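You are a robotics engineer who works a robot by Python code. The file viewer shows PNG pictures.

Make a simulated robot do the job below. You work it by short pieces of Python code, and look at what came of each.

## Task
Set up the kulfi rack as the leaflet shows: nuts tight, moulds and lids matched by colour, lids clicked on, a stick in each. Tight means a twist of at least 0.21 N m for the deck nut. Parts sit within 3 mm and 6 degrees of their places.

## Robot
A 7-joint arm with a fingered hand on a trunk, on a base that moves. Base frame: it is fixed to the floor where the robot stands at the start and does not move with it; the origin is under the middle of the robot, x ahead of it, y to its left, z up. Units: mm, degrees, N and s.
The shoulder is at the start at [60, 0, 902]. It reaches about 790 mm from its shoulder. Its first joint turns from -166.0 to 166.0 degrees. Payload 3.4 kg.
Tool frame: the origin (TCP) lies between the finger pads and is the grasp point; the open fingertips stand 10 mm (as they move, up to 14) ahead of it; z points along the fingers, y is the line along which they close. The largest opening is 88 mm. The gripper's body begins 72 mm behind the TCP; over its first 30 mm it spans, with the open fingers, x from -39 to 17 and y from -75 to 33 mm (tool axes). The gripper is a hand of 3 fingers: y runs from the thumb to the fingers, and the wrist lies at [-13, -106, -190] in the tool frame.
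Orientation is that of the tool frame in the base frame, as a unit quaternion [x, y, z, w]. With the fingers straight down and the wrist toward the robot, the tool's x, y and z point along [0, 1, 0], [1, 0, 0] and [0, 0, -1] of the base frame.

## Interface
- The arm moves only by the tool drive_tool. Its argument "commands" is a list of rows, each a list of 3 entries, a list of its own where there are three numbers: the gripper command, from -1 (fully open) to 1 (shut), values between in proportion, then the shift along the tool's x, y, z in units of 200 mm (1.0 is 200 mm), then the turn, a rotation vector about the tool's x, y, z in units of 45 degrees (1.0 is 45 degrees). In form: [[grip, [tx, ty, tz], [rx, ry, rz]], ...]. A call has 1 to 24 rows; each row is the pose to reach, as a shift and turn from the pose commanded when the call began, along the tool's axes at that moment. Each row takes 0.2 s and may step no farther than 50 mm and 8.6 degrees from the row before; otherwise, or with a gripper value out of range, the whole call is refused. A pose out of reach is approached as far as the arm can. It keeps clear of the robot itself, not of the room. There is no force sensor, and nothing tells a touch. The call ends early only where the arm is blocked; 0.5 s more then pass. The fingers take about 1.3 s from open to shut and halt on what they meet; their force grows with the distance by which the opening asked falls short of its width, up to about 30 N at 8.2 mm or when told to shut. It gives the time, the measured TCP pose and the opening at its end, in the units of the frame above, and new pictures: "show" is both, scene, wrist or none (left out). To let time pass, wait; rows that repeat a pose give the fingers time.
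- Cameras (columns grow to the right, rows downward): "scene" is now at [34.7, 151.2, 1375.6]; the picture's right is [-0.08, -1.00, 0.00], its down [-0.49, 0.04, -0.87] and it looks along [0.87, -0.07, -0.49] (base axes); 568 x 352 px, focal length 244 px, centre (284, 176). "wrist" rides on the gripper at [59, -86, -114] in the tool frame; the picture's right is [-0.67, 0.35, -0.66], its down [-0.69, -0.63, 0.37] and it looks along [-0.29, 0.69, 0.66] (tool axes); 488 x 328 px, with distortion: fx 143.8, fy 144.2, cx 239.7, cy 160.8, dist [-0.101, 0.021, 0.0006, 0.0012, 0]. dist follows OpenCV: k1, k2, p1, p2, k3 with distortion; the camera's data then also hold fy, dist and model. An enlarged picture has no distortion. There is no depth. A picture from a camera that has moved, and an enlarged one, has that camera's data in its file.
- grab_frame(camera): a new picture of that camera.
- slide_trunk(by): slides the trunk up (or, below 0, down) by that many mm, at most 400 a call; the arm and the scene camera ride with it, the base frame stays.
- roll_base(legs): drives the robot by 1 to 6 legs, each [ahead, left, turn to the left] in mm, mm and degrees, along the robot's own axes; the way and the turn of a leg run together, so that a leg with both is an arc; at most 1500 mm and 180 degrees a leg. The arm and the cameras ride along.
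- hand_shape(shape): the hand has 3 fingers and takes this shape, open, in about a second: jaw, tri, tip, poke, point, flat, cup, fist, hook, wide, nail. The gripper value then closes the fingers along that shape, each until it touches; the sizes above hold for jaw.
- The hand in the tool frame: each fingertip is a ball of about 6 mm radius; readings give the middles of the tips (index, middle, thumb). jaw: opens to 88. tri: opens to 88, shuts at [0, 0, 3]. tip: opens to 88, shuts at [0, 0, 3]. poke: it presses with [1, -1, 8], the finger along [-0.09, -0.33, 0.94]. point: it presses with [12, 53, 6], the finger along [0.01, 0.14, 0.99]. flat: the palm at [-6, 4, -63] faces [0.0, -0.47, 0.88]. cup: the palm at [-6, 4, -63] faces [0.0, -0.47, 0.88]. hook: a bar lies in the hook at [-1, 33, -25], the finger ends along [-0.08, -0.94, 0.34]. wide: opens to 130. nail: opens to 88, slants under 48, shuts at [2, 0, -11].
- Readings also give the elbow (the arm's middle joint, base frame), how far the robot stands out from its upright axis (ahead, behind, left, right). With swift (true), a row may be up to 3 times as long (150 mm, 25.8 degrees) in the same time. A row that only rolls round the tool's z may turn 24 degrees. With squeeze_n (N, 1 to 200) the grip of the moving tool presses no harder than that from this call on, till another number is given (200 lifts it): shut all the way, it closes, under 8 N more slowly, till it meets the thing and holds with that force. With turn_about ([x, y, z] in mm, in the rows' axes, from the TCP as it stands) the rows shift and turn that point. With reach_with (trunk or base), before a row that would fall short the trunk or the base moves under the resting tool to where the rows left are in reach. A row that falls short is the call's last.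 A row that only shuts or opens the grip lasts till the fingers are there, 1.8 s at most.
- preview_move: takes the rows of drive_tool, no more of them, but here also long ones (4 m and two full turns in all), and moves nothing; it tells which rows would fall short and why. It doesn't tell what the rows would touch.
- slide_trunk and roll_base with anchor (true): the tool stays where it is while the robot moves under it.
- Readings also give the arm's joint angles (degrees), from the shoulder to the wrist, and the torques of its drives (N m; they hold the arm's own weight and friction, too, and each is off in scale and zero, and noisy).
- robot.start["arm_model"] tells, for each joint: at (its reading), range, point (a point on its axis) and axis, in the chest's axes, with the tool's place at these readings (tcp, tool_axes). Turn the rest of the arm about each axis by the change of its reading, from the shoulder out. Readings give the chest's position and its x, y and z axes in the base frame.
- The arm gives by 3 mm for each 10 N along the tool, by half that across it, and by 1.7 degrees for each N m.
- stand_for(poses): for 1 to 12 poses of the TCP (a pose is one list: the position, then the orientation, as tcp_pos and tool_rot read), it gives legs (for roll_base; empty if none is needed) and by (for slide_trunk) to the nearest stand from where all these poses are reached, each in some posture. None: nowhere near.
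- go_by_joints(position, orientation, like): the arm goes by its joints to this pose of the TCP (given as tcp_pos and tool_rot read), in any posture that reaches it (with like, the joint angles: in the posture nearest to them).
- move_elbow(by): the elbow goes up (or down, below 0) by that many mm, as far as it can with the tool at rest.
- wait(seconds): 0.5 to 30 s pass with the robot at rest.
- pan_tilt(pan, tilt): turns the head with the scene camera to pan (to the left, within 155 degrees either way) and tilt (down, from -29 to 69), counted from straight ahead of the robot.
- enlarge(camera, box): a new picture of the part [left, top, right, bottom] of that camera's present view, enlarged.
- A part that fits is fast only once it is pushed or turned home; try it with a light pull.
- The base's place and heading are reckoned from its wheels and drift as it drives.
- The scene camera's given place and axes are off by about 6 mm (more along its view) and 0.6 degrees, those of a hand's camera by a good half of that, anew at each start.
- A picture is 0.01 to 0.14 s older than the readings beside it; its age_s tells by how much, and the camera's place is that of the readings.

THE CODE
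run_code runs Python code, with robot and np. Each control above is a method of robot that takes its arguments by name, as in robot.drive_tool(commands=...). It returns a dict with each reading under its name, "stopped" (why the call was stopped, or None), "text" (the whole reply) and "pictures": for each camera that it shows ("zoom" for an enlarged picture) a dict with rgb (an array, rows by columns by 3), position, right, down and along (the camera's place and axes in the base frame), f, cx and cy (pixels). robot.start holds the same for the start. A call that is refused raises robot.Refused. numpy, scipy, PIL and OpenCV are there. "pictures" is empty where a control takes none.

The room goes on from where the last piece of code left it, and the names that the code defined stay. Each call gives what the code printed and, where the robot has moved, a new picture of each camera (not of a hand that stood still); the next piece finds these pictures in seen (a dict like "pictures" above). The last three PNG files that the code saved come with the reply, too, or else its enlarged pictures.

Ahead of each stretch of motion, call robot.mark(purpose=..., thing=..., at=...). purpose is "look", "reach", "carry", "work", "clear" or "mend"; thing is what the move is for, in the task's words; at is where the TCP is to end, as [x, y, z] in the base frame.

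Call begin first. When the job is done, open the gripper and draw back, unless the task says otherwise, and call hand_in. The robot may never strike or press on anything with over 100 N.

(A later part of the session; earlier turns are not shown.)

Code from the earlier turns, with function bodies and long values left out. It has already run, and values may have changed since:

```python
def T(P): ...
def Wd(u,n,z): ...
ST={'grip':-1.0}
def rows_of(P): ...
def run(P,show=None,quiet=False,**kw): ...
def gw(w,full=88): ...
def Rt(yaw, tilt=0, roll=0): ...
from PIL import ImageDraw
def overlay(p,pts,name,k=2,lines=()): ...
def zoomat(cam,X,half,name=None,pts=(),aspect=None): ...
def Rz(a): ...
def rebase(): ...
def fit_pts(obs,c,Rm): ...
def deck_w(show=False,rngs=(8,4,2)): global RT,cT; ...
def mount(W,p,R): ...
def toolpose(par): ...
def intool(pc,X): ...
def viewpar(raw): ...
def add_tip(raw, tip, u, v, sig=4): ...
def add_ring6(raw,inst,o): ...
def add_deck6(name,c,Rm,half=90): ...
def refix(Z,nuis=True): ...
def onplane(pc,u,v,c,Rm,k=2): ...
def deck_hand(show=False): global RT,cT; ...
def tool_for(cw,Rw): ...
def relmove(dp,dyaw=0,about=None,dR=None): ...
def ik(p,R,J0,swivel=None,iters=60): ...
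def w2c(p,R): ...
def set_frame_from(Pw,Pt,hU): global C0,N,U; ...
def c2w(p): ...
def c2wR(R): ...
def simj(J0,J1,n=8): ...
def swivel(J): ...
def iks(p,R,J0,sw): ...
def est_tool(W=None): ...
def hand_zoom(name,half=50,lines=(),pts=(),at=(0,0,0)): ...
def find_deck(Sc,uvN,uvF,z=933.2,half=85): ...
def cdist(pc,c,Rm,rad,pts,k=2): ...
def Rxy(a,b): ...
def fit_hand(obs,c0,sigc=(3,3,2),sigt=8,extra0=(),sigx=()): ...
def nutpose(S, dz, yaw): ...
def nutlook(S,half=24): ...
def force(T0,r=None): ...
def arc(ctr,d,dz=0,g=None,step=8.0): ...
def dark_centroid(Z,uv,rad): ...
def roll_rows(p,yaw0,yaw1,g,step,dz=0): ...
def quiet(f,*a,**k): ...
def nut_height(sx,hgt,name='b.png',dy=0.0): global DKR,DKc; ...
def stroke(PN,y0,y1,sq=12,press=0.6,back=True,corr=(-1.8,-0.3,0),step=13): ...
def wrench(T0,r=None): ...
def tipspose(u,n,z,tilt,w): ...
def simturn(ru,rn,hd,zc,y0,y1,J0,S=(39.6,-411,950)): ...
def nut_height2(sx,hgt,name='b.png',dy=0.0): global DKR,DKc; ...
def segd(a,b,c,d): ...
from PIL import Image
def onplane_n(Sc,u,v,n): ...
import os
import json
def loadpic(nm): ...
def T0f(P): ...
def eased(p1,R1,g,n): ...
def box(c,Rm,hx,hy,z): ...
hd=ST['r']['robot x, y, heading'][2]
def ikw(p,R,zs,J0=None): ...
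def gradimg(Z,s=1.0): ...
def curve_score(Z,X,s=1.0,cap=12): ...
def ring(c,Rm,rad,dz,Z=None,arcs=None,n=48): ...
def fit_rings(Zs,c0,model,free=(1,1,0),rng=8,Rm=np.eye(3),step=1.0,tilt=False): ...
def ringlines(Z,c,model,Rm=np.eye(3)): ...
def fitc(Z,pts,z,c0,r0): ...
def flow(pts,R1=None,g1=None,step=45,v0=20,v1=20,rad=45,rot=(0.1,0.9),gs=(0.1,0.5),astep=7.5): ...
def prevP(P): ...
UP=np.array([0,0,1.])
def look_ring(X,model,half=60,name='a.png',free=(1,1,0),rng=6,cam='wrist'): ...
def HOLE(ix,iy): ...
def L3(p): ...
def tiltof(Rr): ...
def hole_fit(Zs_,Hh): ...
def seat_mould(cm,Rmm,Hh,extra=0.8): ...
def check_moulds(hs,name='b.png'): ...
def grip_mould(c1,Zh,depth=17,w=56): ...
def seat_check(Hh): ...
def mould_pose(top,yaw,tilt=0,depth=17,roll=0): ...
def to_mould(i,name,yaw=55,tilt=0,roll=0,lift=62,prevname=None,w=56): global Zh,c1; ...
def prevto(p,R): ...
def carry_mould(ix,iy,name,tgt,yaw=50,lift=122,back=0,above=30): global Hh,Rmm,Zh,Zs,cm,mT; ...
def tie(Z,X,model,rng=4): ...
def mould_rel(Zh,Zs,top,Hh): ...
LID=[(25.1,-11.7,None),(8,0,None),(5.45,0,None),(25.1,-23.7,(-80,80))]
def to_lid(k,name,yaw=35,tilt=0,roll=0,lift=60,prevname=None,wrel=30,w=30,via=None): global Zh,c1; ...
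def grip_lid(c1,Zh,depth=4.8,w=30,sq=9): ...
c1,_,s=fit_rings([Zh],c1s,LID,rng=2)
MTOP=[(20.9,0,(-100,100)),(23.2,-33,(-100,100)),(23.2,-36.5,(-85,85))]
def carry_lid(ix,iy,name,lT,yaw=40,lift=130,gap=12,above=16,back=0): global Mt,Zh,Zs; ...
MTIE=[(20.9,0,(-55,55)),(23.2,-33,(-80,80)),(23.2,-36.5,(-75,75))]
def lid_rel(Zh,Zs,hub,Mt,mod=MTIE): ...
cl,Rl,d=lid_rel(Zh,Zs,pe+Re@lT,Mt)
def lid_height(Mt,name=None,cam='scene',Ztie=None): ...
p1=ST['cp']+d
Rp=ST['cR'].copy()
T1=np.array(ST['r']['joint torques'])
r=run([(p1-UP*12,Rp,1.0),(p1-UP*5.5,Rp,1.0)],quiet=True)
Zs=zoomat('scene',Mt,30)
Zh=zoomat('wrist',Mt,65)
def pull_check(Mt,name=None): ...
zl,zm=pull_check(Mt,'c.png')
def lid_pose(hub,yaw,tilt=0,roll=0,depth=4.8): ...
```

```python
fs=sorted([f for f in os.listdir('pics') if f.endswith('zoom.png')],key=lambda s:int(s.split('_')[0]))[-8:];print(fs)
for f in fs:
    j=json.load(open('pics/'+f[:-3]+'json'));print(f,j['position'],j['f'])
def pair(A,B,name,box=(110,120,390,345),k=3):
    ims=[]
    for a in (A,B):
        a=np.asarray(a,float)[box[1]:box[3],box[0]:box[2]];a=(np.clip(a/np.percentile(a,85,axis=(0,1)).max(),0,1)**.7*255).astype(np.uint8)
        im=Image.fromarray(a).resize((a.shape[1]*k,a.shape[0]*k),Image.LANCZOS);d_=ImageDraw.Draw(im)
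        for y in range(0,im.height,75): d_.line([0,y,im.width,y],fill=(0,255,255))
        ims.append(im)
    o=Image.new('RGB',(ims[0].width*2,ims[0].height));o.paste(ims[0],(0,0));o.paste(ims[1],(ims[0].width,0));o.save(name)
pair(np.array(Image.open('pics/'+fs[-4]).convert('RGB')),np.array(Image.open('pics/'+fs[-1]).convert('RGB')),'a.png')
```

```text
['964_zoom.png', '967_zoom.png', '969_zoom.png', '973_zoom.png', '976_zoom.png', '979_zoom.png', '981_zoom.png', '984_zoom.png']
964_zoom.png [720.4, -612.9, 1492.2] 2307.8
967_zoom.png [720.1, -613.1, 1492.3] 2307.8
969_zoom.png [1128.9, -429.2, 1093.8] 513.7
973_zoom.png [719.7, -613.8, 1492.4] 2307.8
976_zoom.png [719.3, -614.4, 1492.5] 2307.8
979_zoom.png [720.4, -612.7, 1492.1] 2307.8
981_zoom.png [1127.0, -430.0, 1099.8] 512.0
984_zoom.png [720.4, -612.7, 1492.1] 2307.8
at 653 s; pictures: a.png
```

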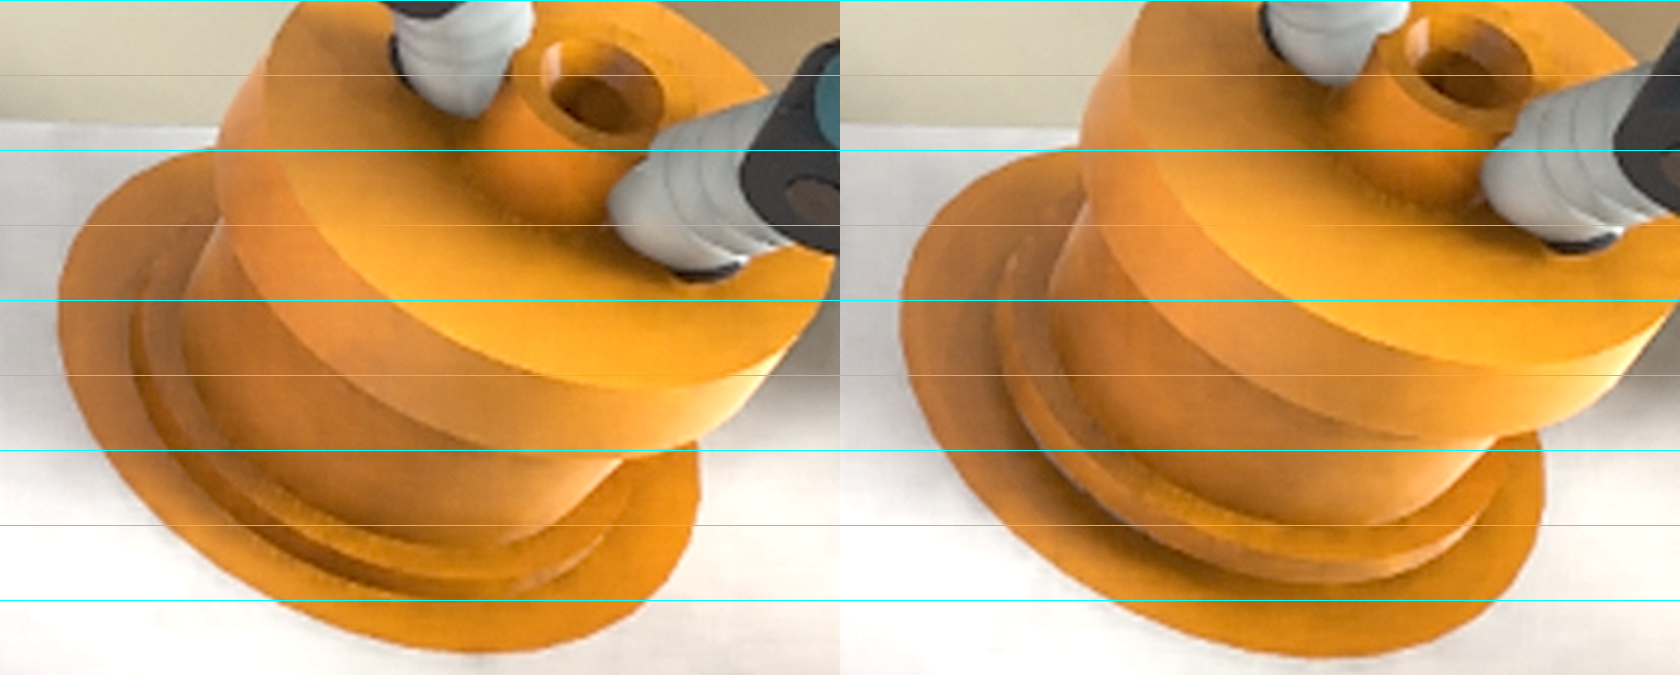

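```python
robot.mark(purpose='work',thing='orange lid',at=L3(p1-UP*11.5))
run([(p1-UP*11.5,Rp,1.0)],quiet=True)
OFF=np.array([0,-0.5,0])
to_lid('p1','pink lid',prevname='orange lid',wrel=30,lift=36,via=Wd(820,-230,1012))
print(lid_height(Mt,'b.png'))
```

```text
t 658.8 tcp [1037.5, -114.0, 915.6] tab [ 779.23 -297.74  915.6 ] w 29.3 stop None J [-120.0, -52.4, -116.9, 90.1, -26.7, 36.0, -36.5]
["joints allow a turn about the tool's z of: [30.0, -60.0]"]
[[-0.5, 21.4, 2.8], [-7.1, -3.1, -40.3], [0.3, -22.4, 2.2]] [ 893.86   76.26 1197.5 ]
[-0.09 -0.93  0.  ] 0.5680261359598536 [-0.9  -1.06 24.98] [ 0.75  0.51 -0.24]
(14.4, np.float64(0.48))
at 659 s; pictures: scene, wrist, a.png, b.png
```

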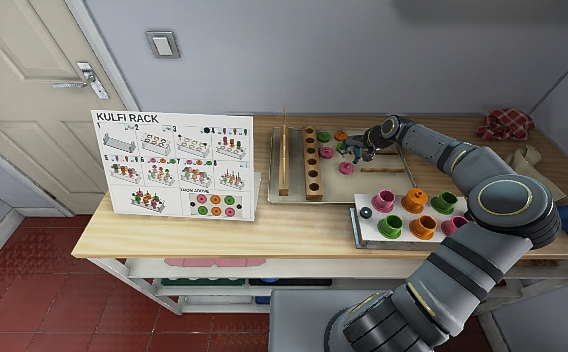

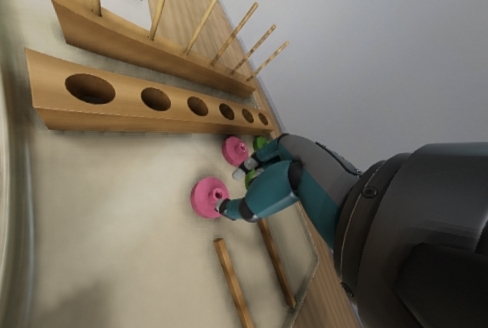

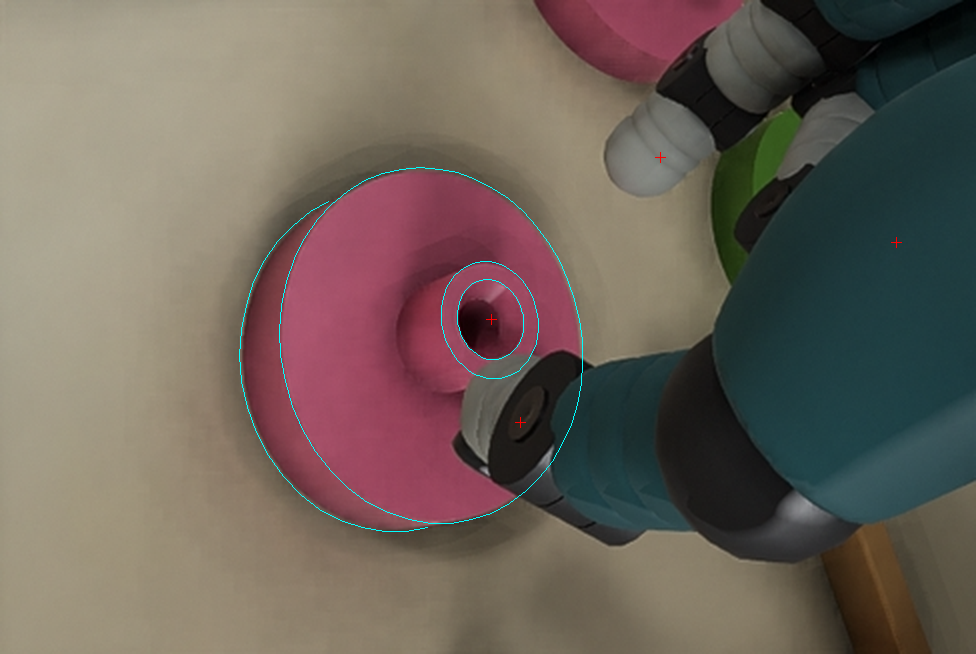

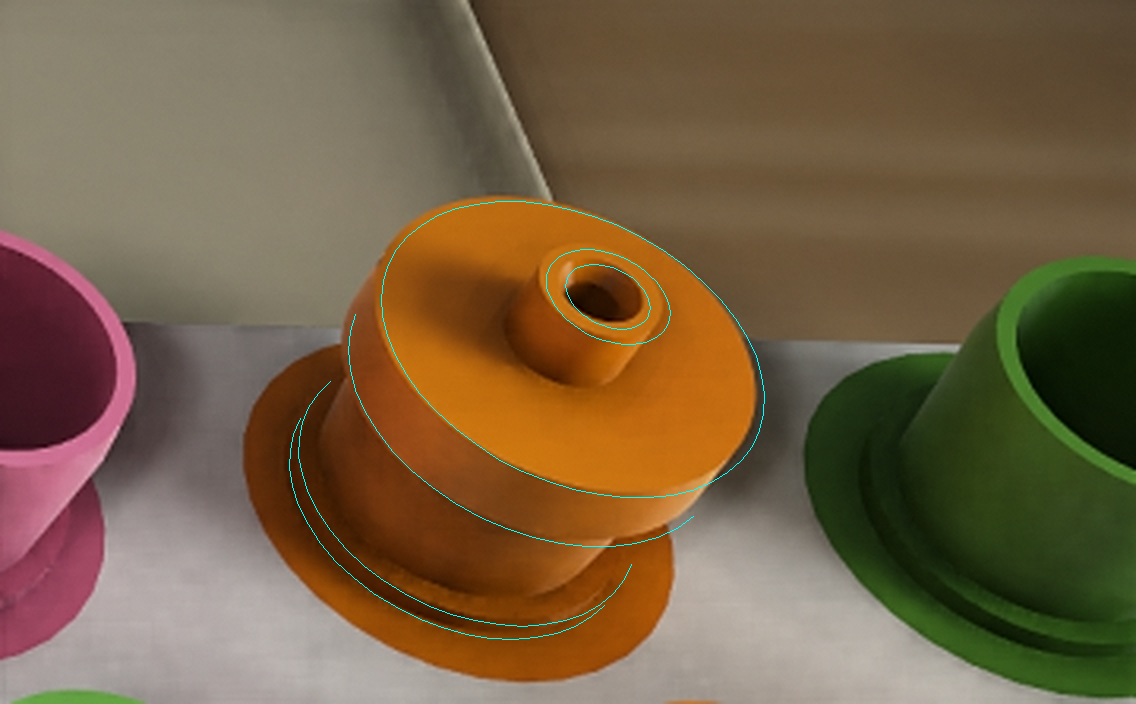

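```python
def grip_lid(c1,Zh,depth=4.8,w=30,sq=10):
    nt=intool(Zh,c1);tgt=np.array([0,-0.8,3.])+ST['cR'].T@UP*depth
    pgc=ST['cp']+ST['cR']@(nt-tgt);dz=ST['cp'][2]-pgc[2]
    run([(pgc+UP*dz*.5,ST['cR'],gw(w)),(pgc+UP*dz*.15,ST['cR'],gw(w)),(pgc,ST['cR'],gw(w)),(pgc,ST['cR'],1.0)],squeeze_n=sq,quiet=True)
    print('grip',ST['r']['grip_width'],ST['r']['fingertips'],ST['cp']-ST['p'])
    Z=zoomat('wrist',c1-UP*10,55);c2,_,s=fit_rings([Z],c1,LID,rng=4);lT=intool(Z,c2);print('hub in tool',lT,s);overlay(Z,[],'c.png',lines=ringlines(Z,c2,LID))
    return lT,(7<ST['r']['grip_width']<18 and abs(lT[0]-tgt[0])<2.8)
lT,ok=grip_lid(c1,Zh)
if ok and carry_lid(-1,1,'pink lid',lT,lift=122,above=12):
    pe,Re=est_tool();cl,Rl,d=lid_rel(Zh,Zs,pe+Re@lT,Mt)
```

```text
grip 10.6 [[-0.1, 9.6, 3.3], [-7.1, -2.5, -44.1], [0.4, -12.4, 1.9]] [ 0.02  0.14 -1.28]
hub in tool [-0.5  -1.32 -1.49] 0.4185580680605589
t 663.7 tcp [1056.5, -309.3, 1005.4] tab [ 835.61 -109.79 1005.4 ] w 10.5 stop None J [-60.6, -43.6, -78.0, 119.7, -13.5, 50.9, -54.3]
["joints allow a turn about the tool's z of: [230.0, -140.0]"]
[[0.3, 11.5, 3.4], [-6.7, -3.3, -48.5], [0.1, -11.0, 2.1]] [ 0.64  1.77 -1.19] [ 890.28  269.19 1244.2 ]
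tie [-1.57  1.45  0.  ] [1.64 0.5  0.  ] 0.51 0.72 lid [-2.34  4.53 -2.5 ] tilt [0.21 2.75] 0.46
mould top - lid bottom [  1.34   0.15 -10.62]
at 664 s; pictures: scene, wrist, c.png, a.png, b.png
```

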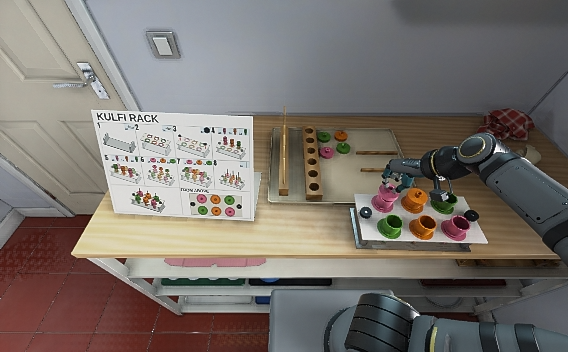

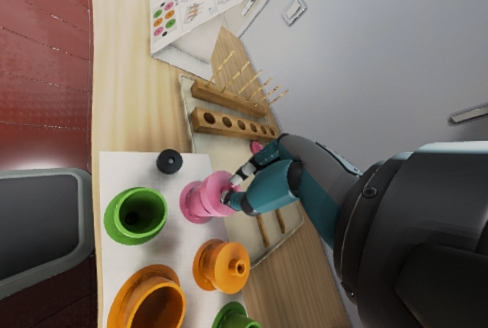

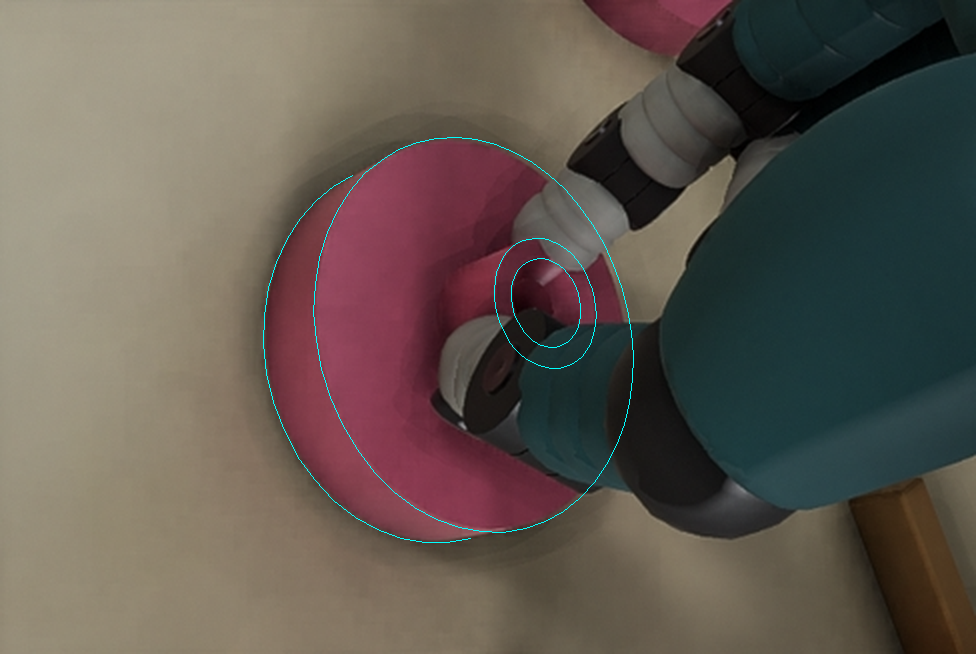

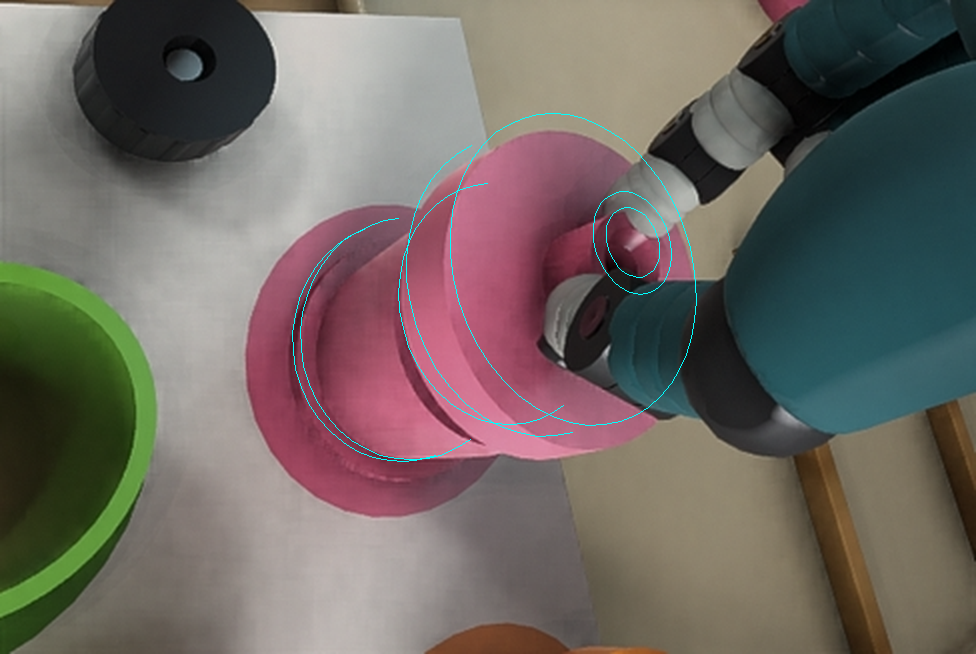

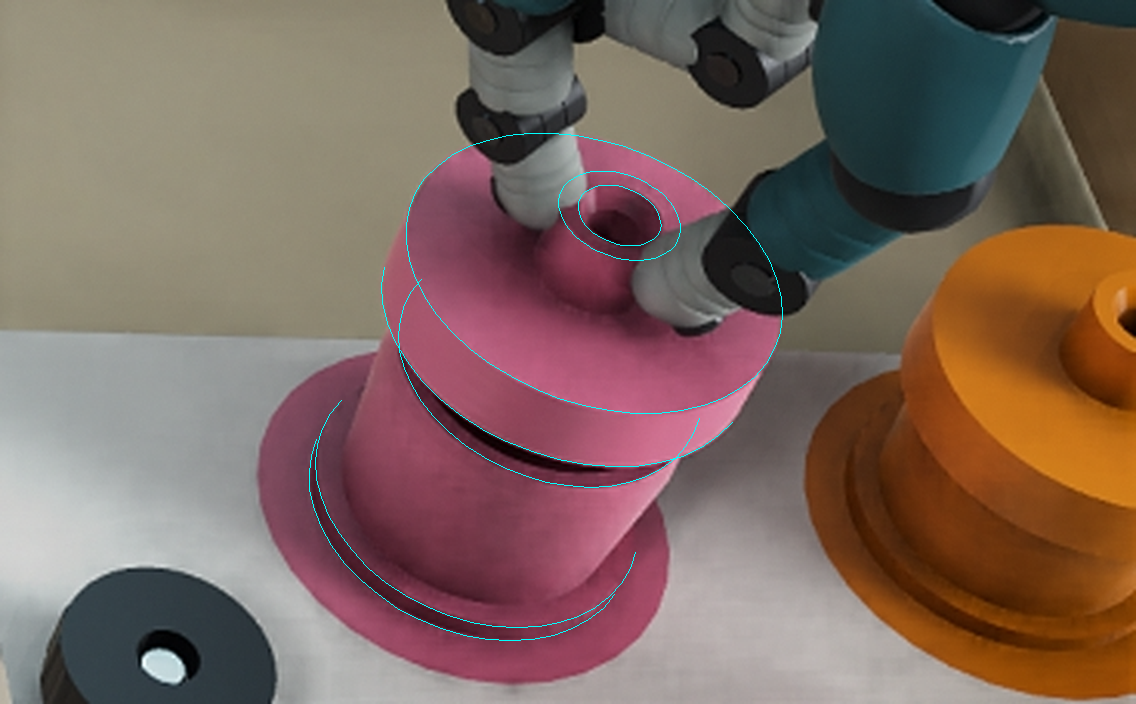

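```python
RINGM=[(29.45,0,(-115,115))]
def lid_rel(Zh,Zs,hub,Hh):
    A,d1,s1=tie(Zh,Hh,RINGM,4);B,d2,s2=tie(Zs,Hh,RINGM,3)
    Mt,_,s3=fit_rings([A,B],Hh+UP*36.4,MTIE+[(18.3,0,(-30,30))],rng=1.5,step=.5)
    hub=hub-d1
    cl,Rl,s=fit_rings([A,B],hub,LID,free=(1,1,1),rng=2,tilt=True);print('tie',d1,d2,round(s1,2),round(s2,2),'mould',Mt-Hh,round(s3,2),'lid',cl-hub,'tilt',tiltof(Rl),round(s,2))
    for Z_,nm in((A,'a.png'),(B,'b.png')): overlay(Z_,[],nm,lines=ringlines(Z_,cl,LID,Rl)+ringlines(Z_,Mt,MTOP)+ringlines(Z_,Hh,RINGM))
    bot=cl+Rl@[0,0,-23.7];print('mould top - lid bottom',Mt-bot);return cl,Rl,Mt-bot,Mt
cl,Rl,d,Mt=lid_rel(Zh,Zs,pe+Re@lT,HOLE(-1,1))
```

```text
tie [ 0.21 -1.72  0.  ] [ 0.02 -0.14  0.  ] 0.93 0.95 mould [ 1.38  0.76 36.4 ] 0.65 lid [ 0.27  1.24 -1.2 ] tilt [0.56 2.33] 0.58
mould top - lid bottom [  2.03   0.85 -11.92]
at 664 s; pictures: a.png, b.png
```

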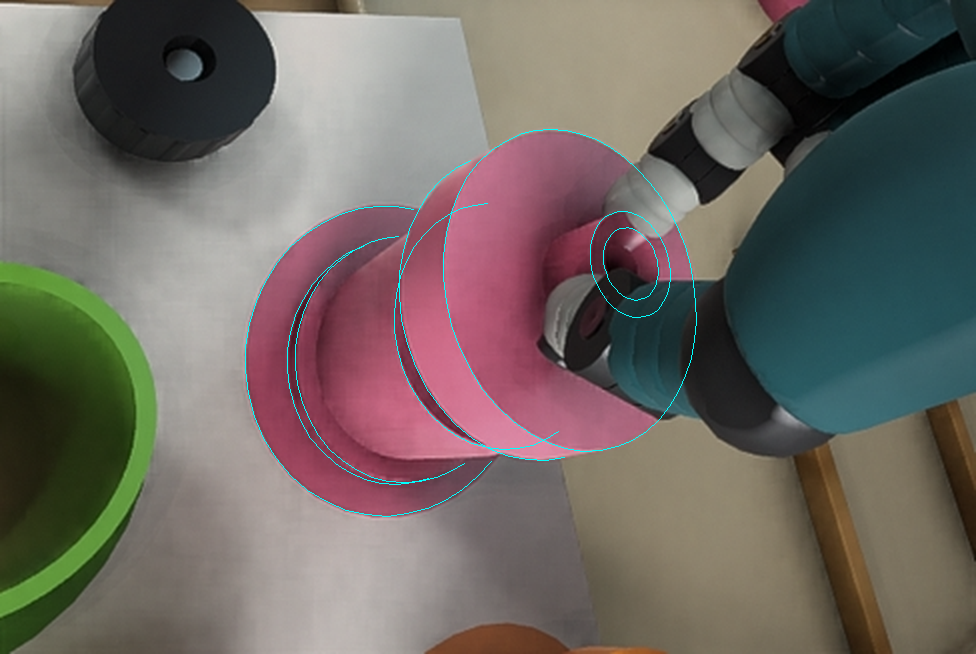

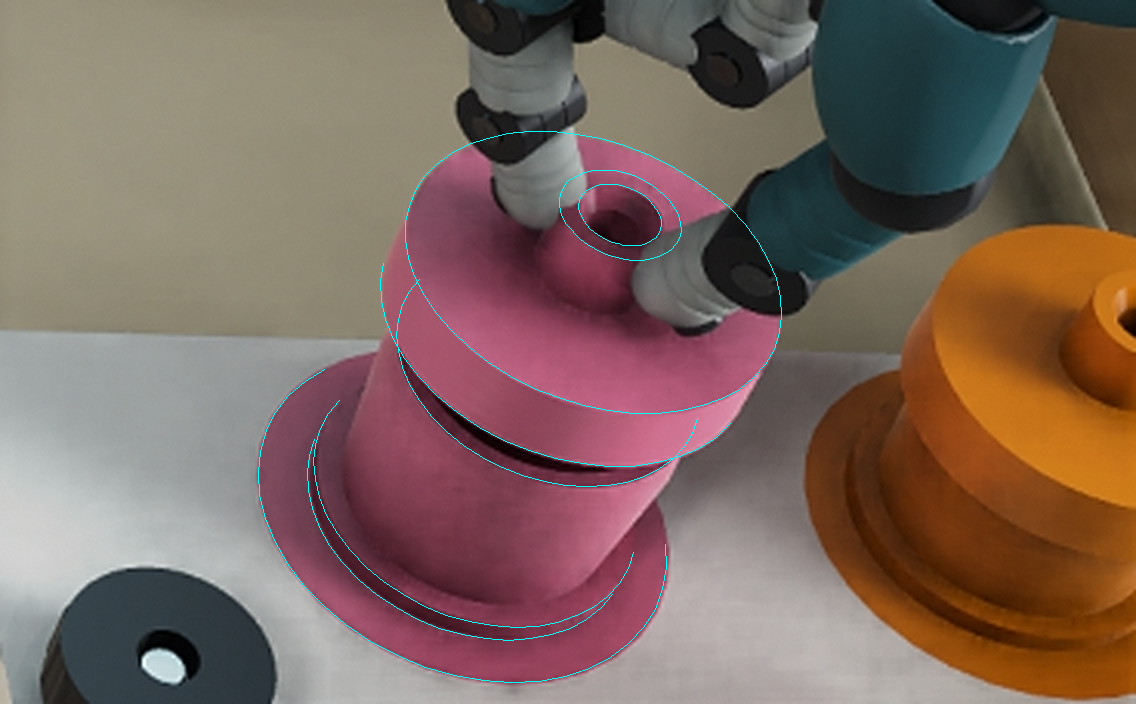

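```python
def lid_h(Hh):
    Z=zoomat('scene',Hh+UP*36.4,30);B,d2,s2=tie(Z,Hh,[(29.45,0,(-95,95))],2);A,d1,s1=tie(zoomat('wrist',Hh+UP*36.4,65),Hh,[(29.45,0,(-95,95))],4)
    best=None
    for z in (14.4,18,22):
        c,Rl,s=fit_rings([A,B],Hh+UP*(36.4+z),LID,free=(1,1,1),rng=1.5,step=.75,tilt=True)
        if best is None or s>best[2]: best=(c,Rl,s)
    c,Rl,s=best;print('  lid rel',c-Hh-UP*36.4,'tilt',tiltof(Rl),round(s,2));return c[2]-Hh[2]-36.4,Z
def press_lid(d,Hh,name,box=(110,120,390,345)):
    global p1,Rp
    p1=ST['cp']+d;Rp=ST['cR'].copy();robot.mark(purpose='work',thing=name,at=L3(p1-UP*9.3))
    run([(p1+UP*4,Rp,1.0),(p1-UP*1.0,Rp,1.0),(p1-UP*5,Rp,1.0),(p1-UP*8.5,Rp,1.0)],quiet=True);T1=np.array(ST['r']['joint torques'])
    hgt,Z=lid_h(Hh)
    if hgt>19: overlay(Z,[],'a.png');print('caught');return False
    r=run([(p1-UP*14,Rp,1.0),(p1-UP*19,Rp,1.0)],quiet=True);print('press',force(T1),r['fingertips']);h0,Z0=lid_h(Hh)
    r=run([(p1-UP*11,Rp,1.0),(p1-UP*4.5,Rp,1.0)],quiet=True);h1,Z1=lid_h(Hh)
    pair(Z0['rgb'],Z1['rgb'],'a.png',box);return True
press_lid(d,HOLE(-1,1),'pink lid')
```

```text
lid rel [ 1.11  1.06 16.11] tilt [0.04 0.42] 0.55
press [  0.21   0.16 -16.13] [[0.6, 9.7, 2.8], [-7.0, -2.2, -49.4], [1.5, -12.3, 1.9]]
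  lid rel [ 1.15  0.73 14.9 ] tilt [0.01 0.36] 0.56
  lid rel [ 1.22  1.65 19.35] tilt [-0.56  1.95] 0.55
at 667 s; pictures: scene, wrist, a.png
```

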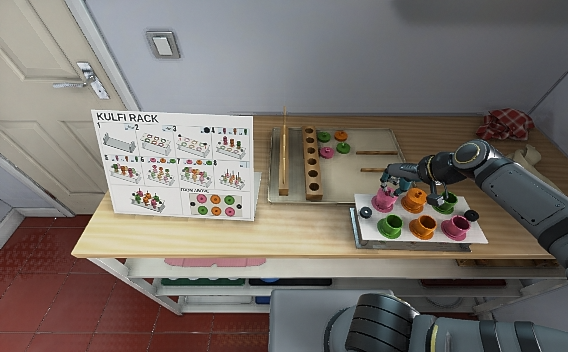

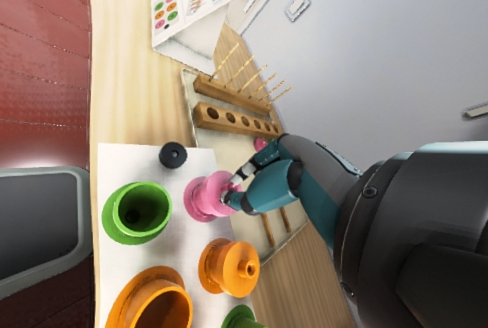

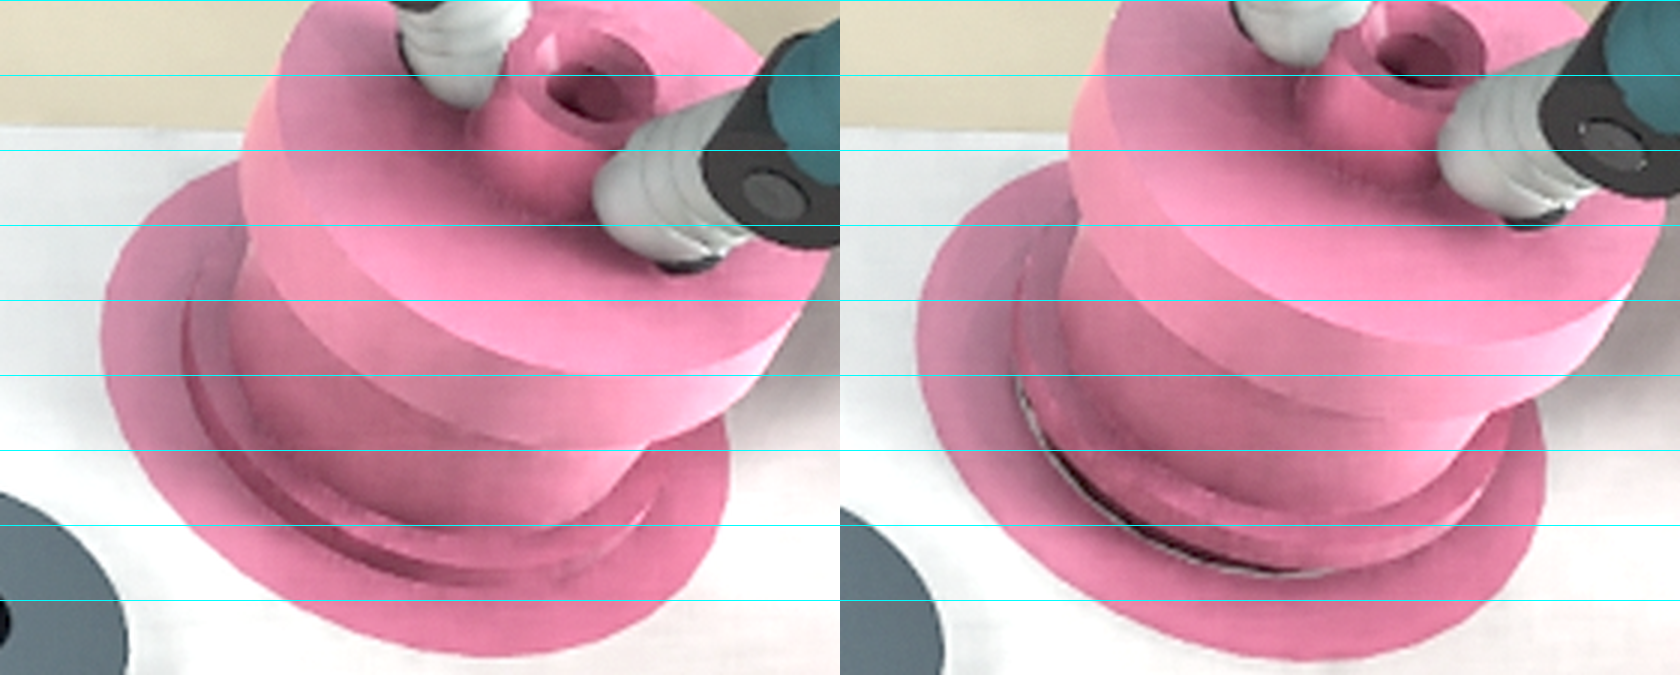

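```python
def setback(name):
    robot.mark(purpose='work',thing=name,at=L3(p1-UP*10.5));run([(p1-UP*10.5,Rp,1.0)],quiet=True)
setback('pink lid')
to_lid('g1','green lid',yaw=22,prevname='pink lid',wrel=30,lift=34)
```

```text
t 671.6 tcp [1061.9, -17.4, 916.8] tab [ 784.5  -397.23  916.8 ] w 28.6 stop None J [-141.6, -62.8, -126.2, 58.7, -33.2, 42.6, -22.6]
["joints allow a turn about the tool's z of: [70.0, -20.0]"]
[[-0.1, 21.2, 4.0], [-7.5, -3.1, -39.5], [0.0, -22.2, 3.1]] [ 848.43    7.03 1150.4 ]
[-0.28  0.54  0.  ] 0.6236931004950138 [-1.98  0.2  26.9 ] [ 1.52 -0.07 -1.81]
at 672 s; pictures: scene, wrist, a.png
```

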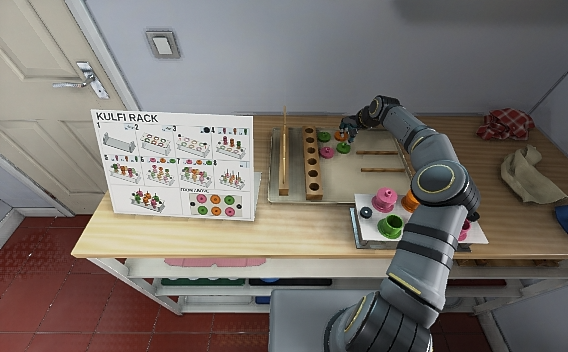

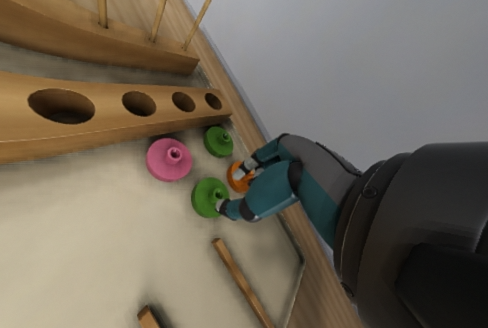

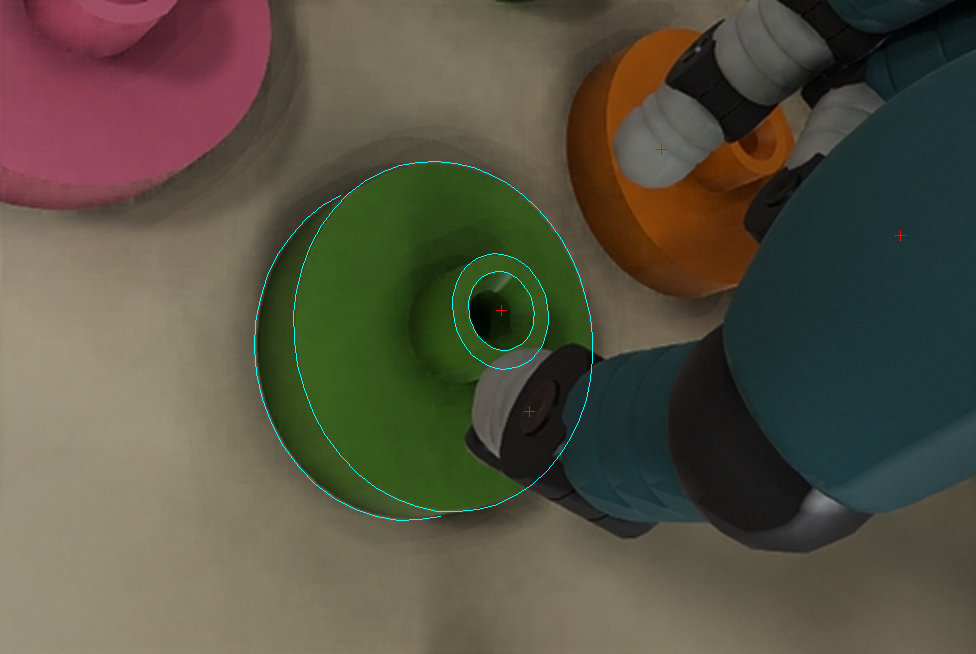

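```python
def carry_lid(ix,iy,name,lT,yaw=40,gap=12,above=14,f=.55):
    global Zh,Zs,Mt,cl,Rl,d
    y0=np.degrees(np.arctan2(ST['cR'][1,1],ST['cR'][0,1]));Rp=Rz(hd+yaw-y0)@ST['cR']
    Hh=HOLE(ix,iy);ph=Hh+UP*(36.4+gap+23.7)-Rp@lT+OFF
    p0=ST['cp'].copy();mid=p0*(1-f)+ph*f;mid[2]=ph[2]+above
    P=flow([p0+UP*50,mid,ph+UP*above,ph],Rp,None,v0=12,v1=12,rad=[28,50,min(above,15)],rot=(.25,.88))
    t=robot.preview_move(commands=rows_of(P[:23]+[(ph-UP*(gap+20),Rp,1.0)]))['text']
    if 'every row' not in t: print(t);return False
    robot.mark(purpose='carry',thing=name,at=L3(ph-UP*(gap+9)))
    r=run(P);print(ST['r']['fingertips'],ST['cp']-ST['p'],T(ST['r']['elbow']))
    pe,Re=est_tool();hub=pe+Re@lT
    Zh=zoomat('wrist',hub-UP*35,65);Zs=zoomat('scene',hub-UP*30,30)
    cl,Rl,d,Mt=lid_rel(Zh,Zs,hub,Hh);return True
lT,ok=grip_lid(c1,Zh)
if ok: carry_lid(1,1,'green lid',lT,yaw=35)
```

```text
grip 8.0 [[0.7, 9.9, 4.3], [-7.0, -3.5, -44.9], [0.6, -12.3, 3.2]] [-0.51 -0.25 -2.8 ]
hub in tool [ 0.81 -1.87 -3.22] 0.46163242738255533
t 677.2 tcp [1216.9, -344.6, 1002.4] tab [ 999.81 -106.16 1002.4 ] w 7.9 stop None J [-70.4, -53.7, -95.7, 91.6, -20.0, 66.3, -65.3]
["joints allow a turn about the tool's z of: [230.0, -70.0]"]
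[[0.7, 9.9, 4.3], [-6.6, -2.4, -48.9], [0.6, -12.3, 3.2]] [0.02 2.   0.08] [ 934.23  250.13 1201.9 ]
tie [ 1.12 -1.69  0.  ] [ 0.21 -0.07  0.  ] 0.98 0.99 mould [ 0.93  0.12 36.4 ] 0.62 lid [ 0.26  0.87 -1.66] tilt [0.29 0.88] 0.6
mould top - lid bottom [  1.93   0.21 -10.04]
at 677 s; pictures: scene, wrist, c.png, a.png, b.png
```

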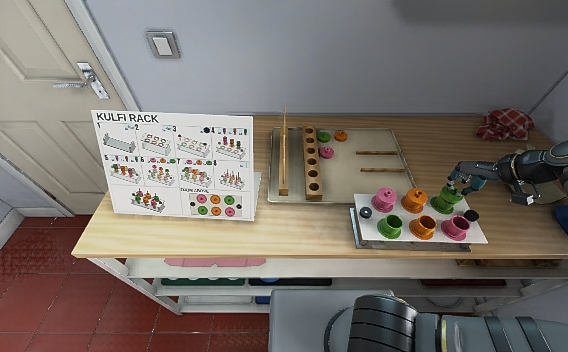

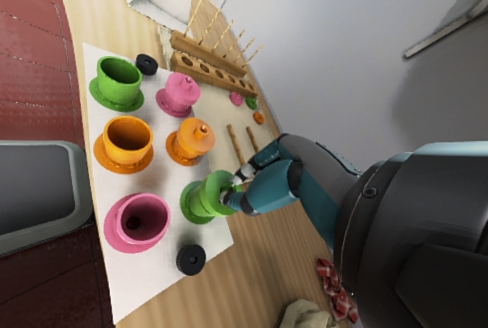

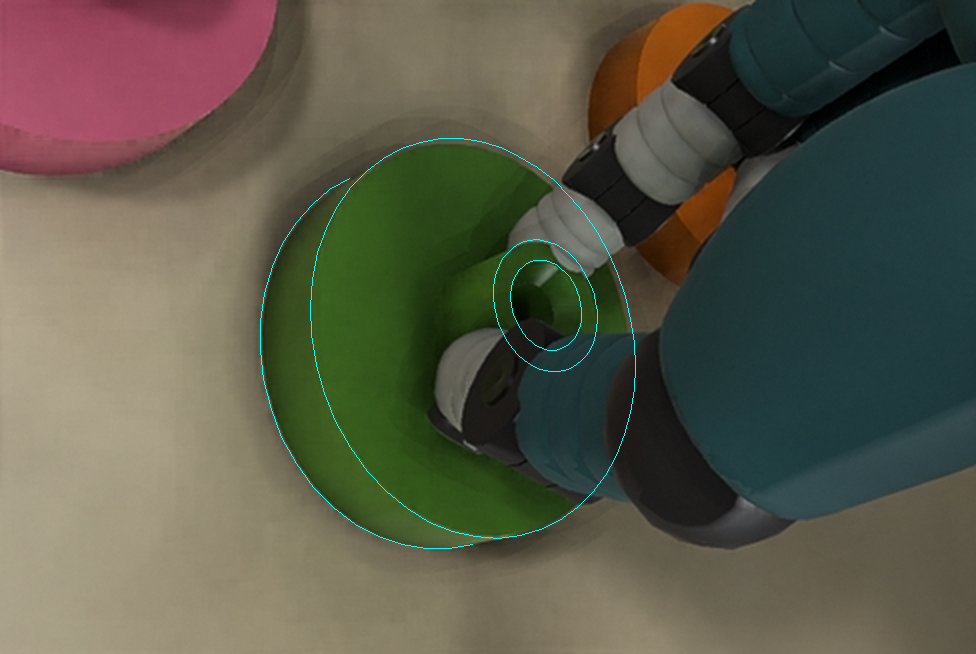

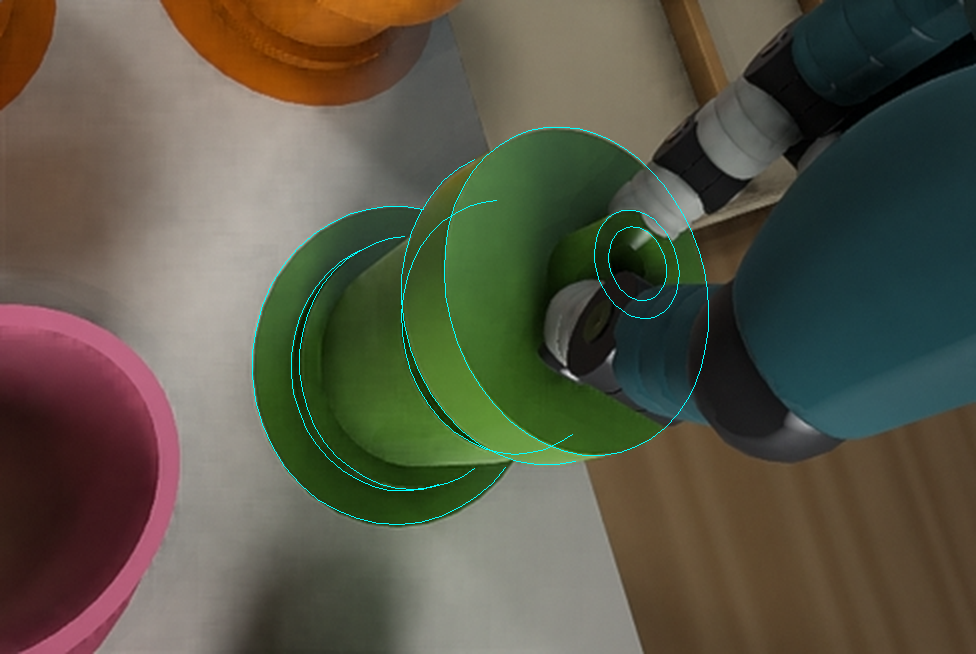

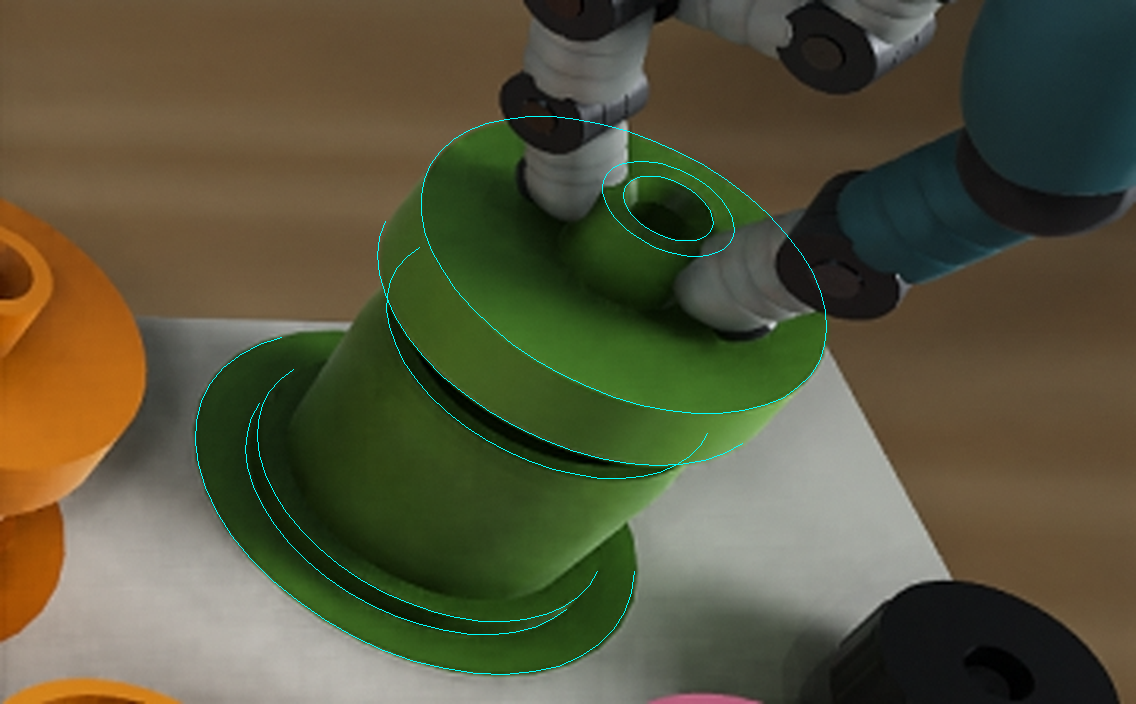

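```python
press_lid(d,HOLE(1,1),'green lid',box=(90,120,370,345))
```

```text
lid rel [ 0.32 -0.33 16.28] tilt [-0.36  0.52] 0.54
press [  0.33   1.79 -20.59] [[-0.3, 9.0, 4.4], [-6.6, -2.4, -48.9], [-0.9, -12.9, 2.7]]
  lid rel [ 0.62 -0.31 14.95] tilt [0.23 0.13] 0.58
  lid rel [ 0.02  0.1  19.47] tilt [0.72 1.42] 0.59
at 680 s; pictures: scene, wrist, a.png
```

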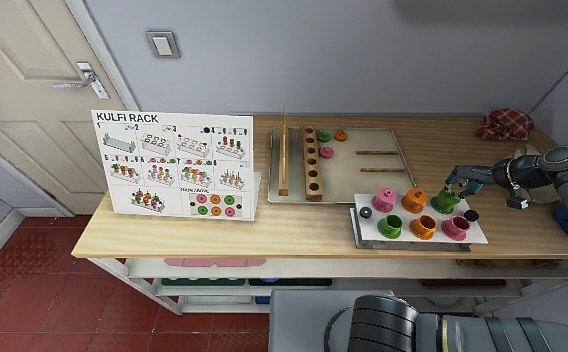

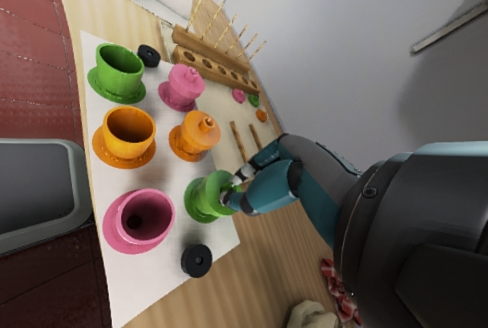

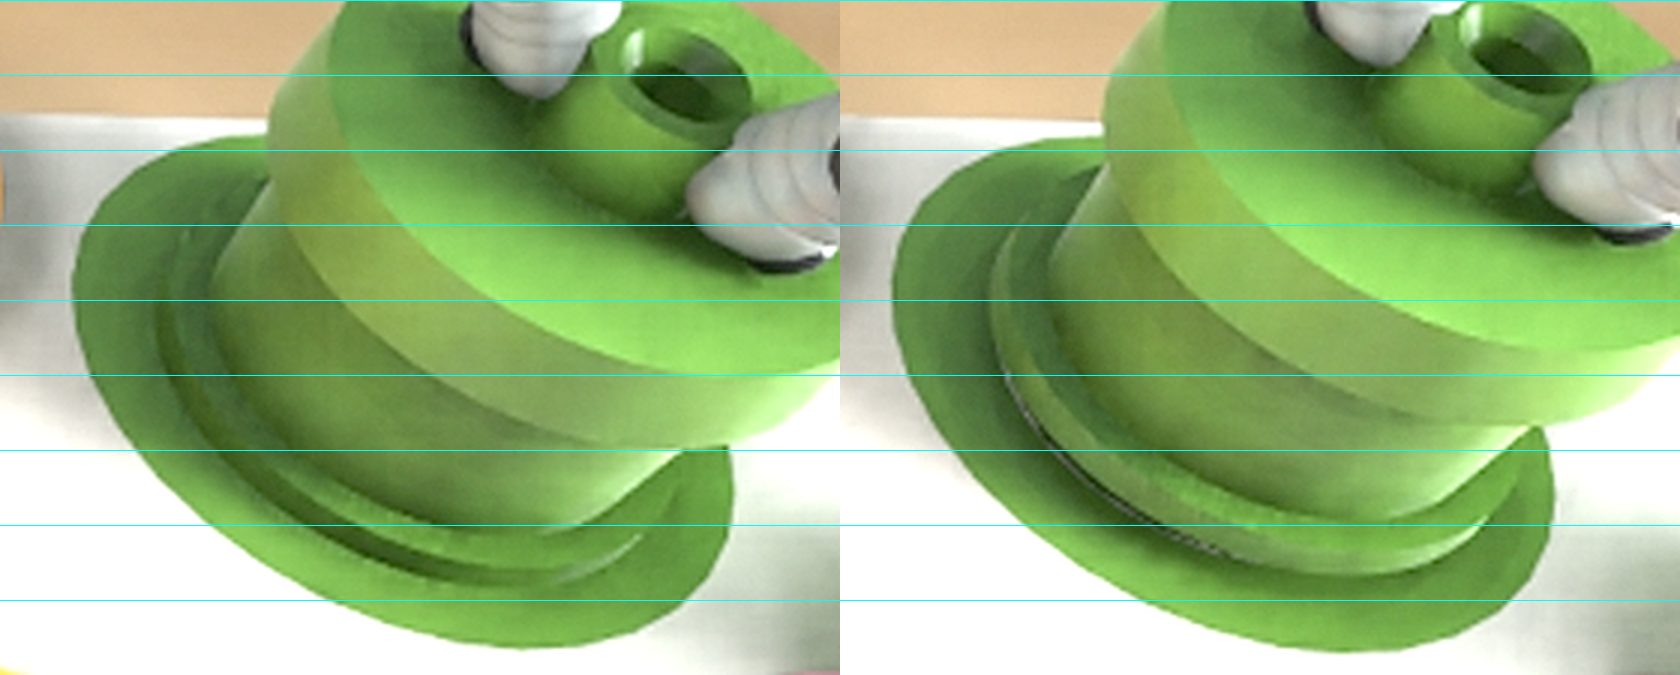

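```python
setback('green lid')
OFF=np.array([0.5,0.3,-0.8])
to_lid('p2','pink lid',yaw=22,prevname='green lid',wrel=30,lift=36)
```

```text
t 686.7 tcp [998.2, -29.9, 916.3] tab [ 724.41 -372.66  916.3 ] w 31.0 stop None J [-140.5, -56.9, -123.9, 74.2, -41.7, 35.4, -7.6]
["joints allow a turn about the tool's z of: [60.0, -40.0]"]
[[-0.1, 19.9, 3.4], [-8.6, -2.7, -39.9], [-1.3, -21.3, 3.3]] [ 844.61   18.69 1177.9 ]
[1.35 2.28 0.  ] 0.718223292324948 [ 0.22  1.04 27.58] [-1.77  0.48 -2.69]
at 687 s; pictures: scene, wrist, a.png
```

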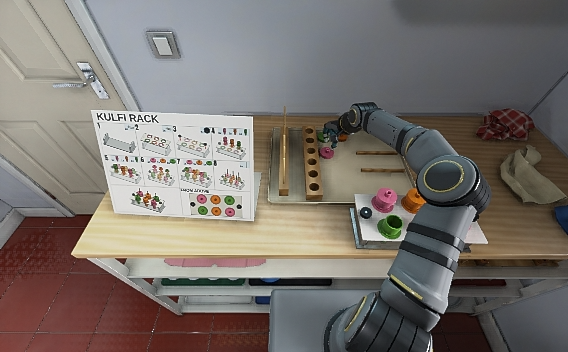

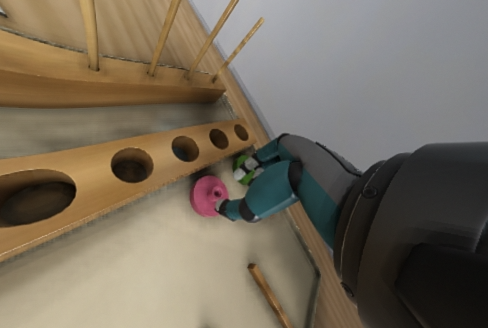

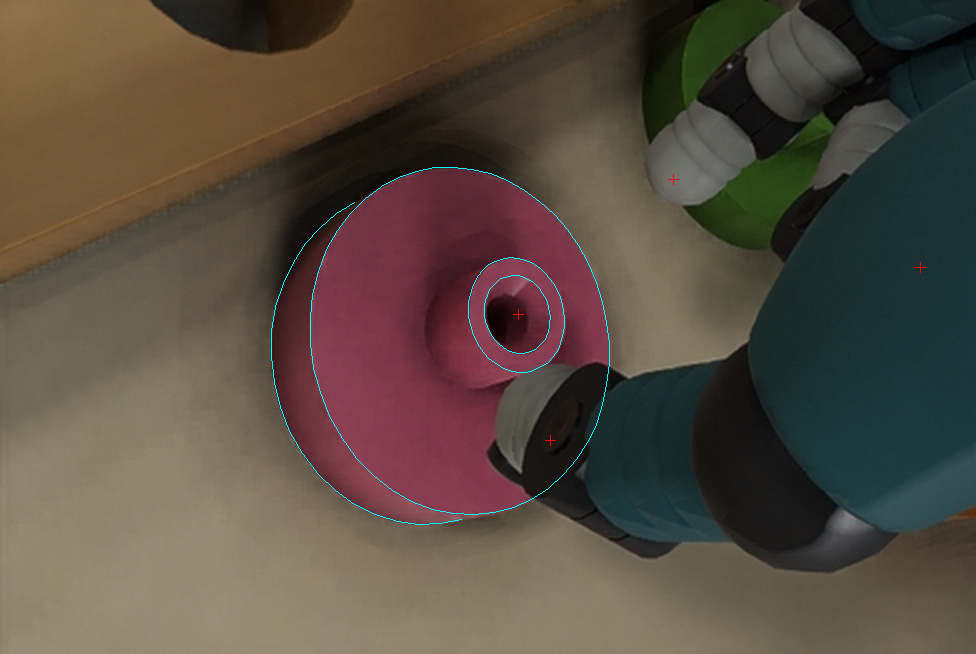

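```python
def refine(c1,Zh,model=LID):
    c3,_,s=fit_rings([Zh],c1,model,free=(1,1,1),rng=0);print('free',c3-c1,s);return c1+np.clip((c3-c1)*.55,-2,2)
c1=refine(c1,Zh)
lT,ok=grip_lid(c1,Zh)
if ok: carry_lid(1,-1,'pink lid',lT,yaw=35,above=19,f=.5)
```

```text
free [-0.04 -0.1   0.16] 0.7185661203846839
grip 9.9 [[1.4, 9.8, 3.6], [-8.6, -2.6, -42.3], [0.1, -12.9, 3.2]] [-1.64 -0.19 -2.69]
hub in tool [ 0.39 -1.42 -3.33] 0.530409370932924
t 692.8 tcp [1199.3, -416.0, 1001.7] tab [ 996.34  -32.7  1001.7 ] w 8.3 stop None J [-52.6, -61.7, -83.3, 103.4, -28.4, 70.7, -63.2]
["joints allow a turn about the tool's z of: [30.0, -110.0]"]
[[0.4, 10.3, 2.7], [-8.4, -1.6, -49.2], [-1.0, -12.3, 3.1]] [ 1.15  0.1  -0.13] [ 921.72  323.74 1175.3 ]
tie [ 0.29 -2.33  0.  ] [ 0.1  -0.24  0.  ] 0.97 0.89 mould [-0.29  0.57 36.4 ] 0.63 lid [ 0.63 -0.22 -0.86] tilt [-0.76  0.54] 0.62
mould top - lid bottom [-0.24 -0.9  -9.81]
at 693 s; pictures: scene, wrist, c.png, a.png, b.png
```

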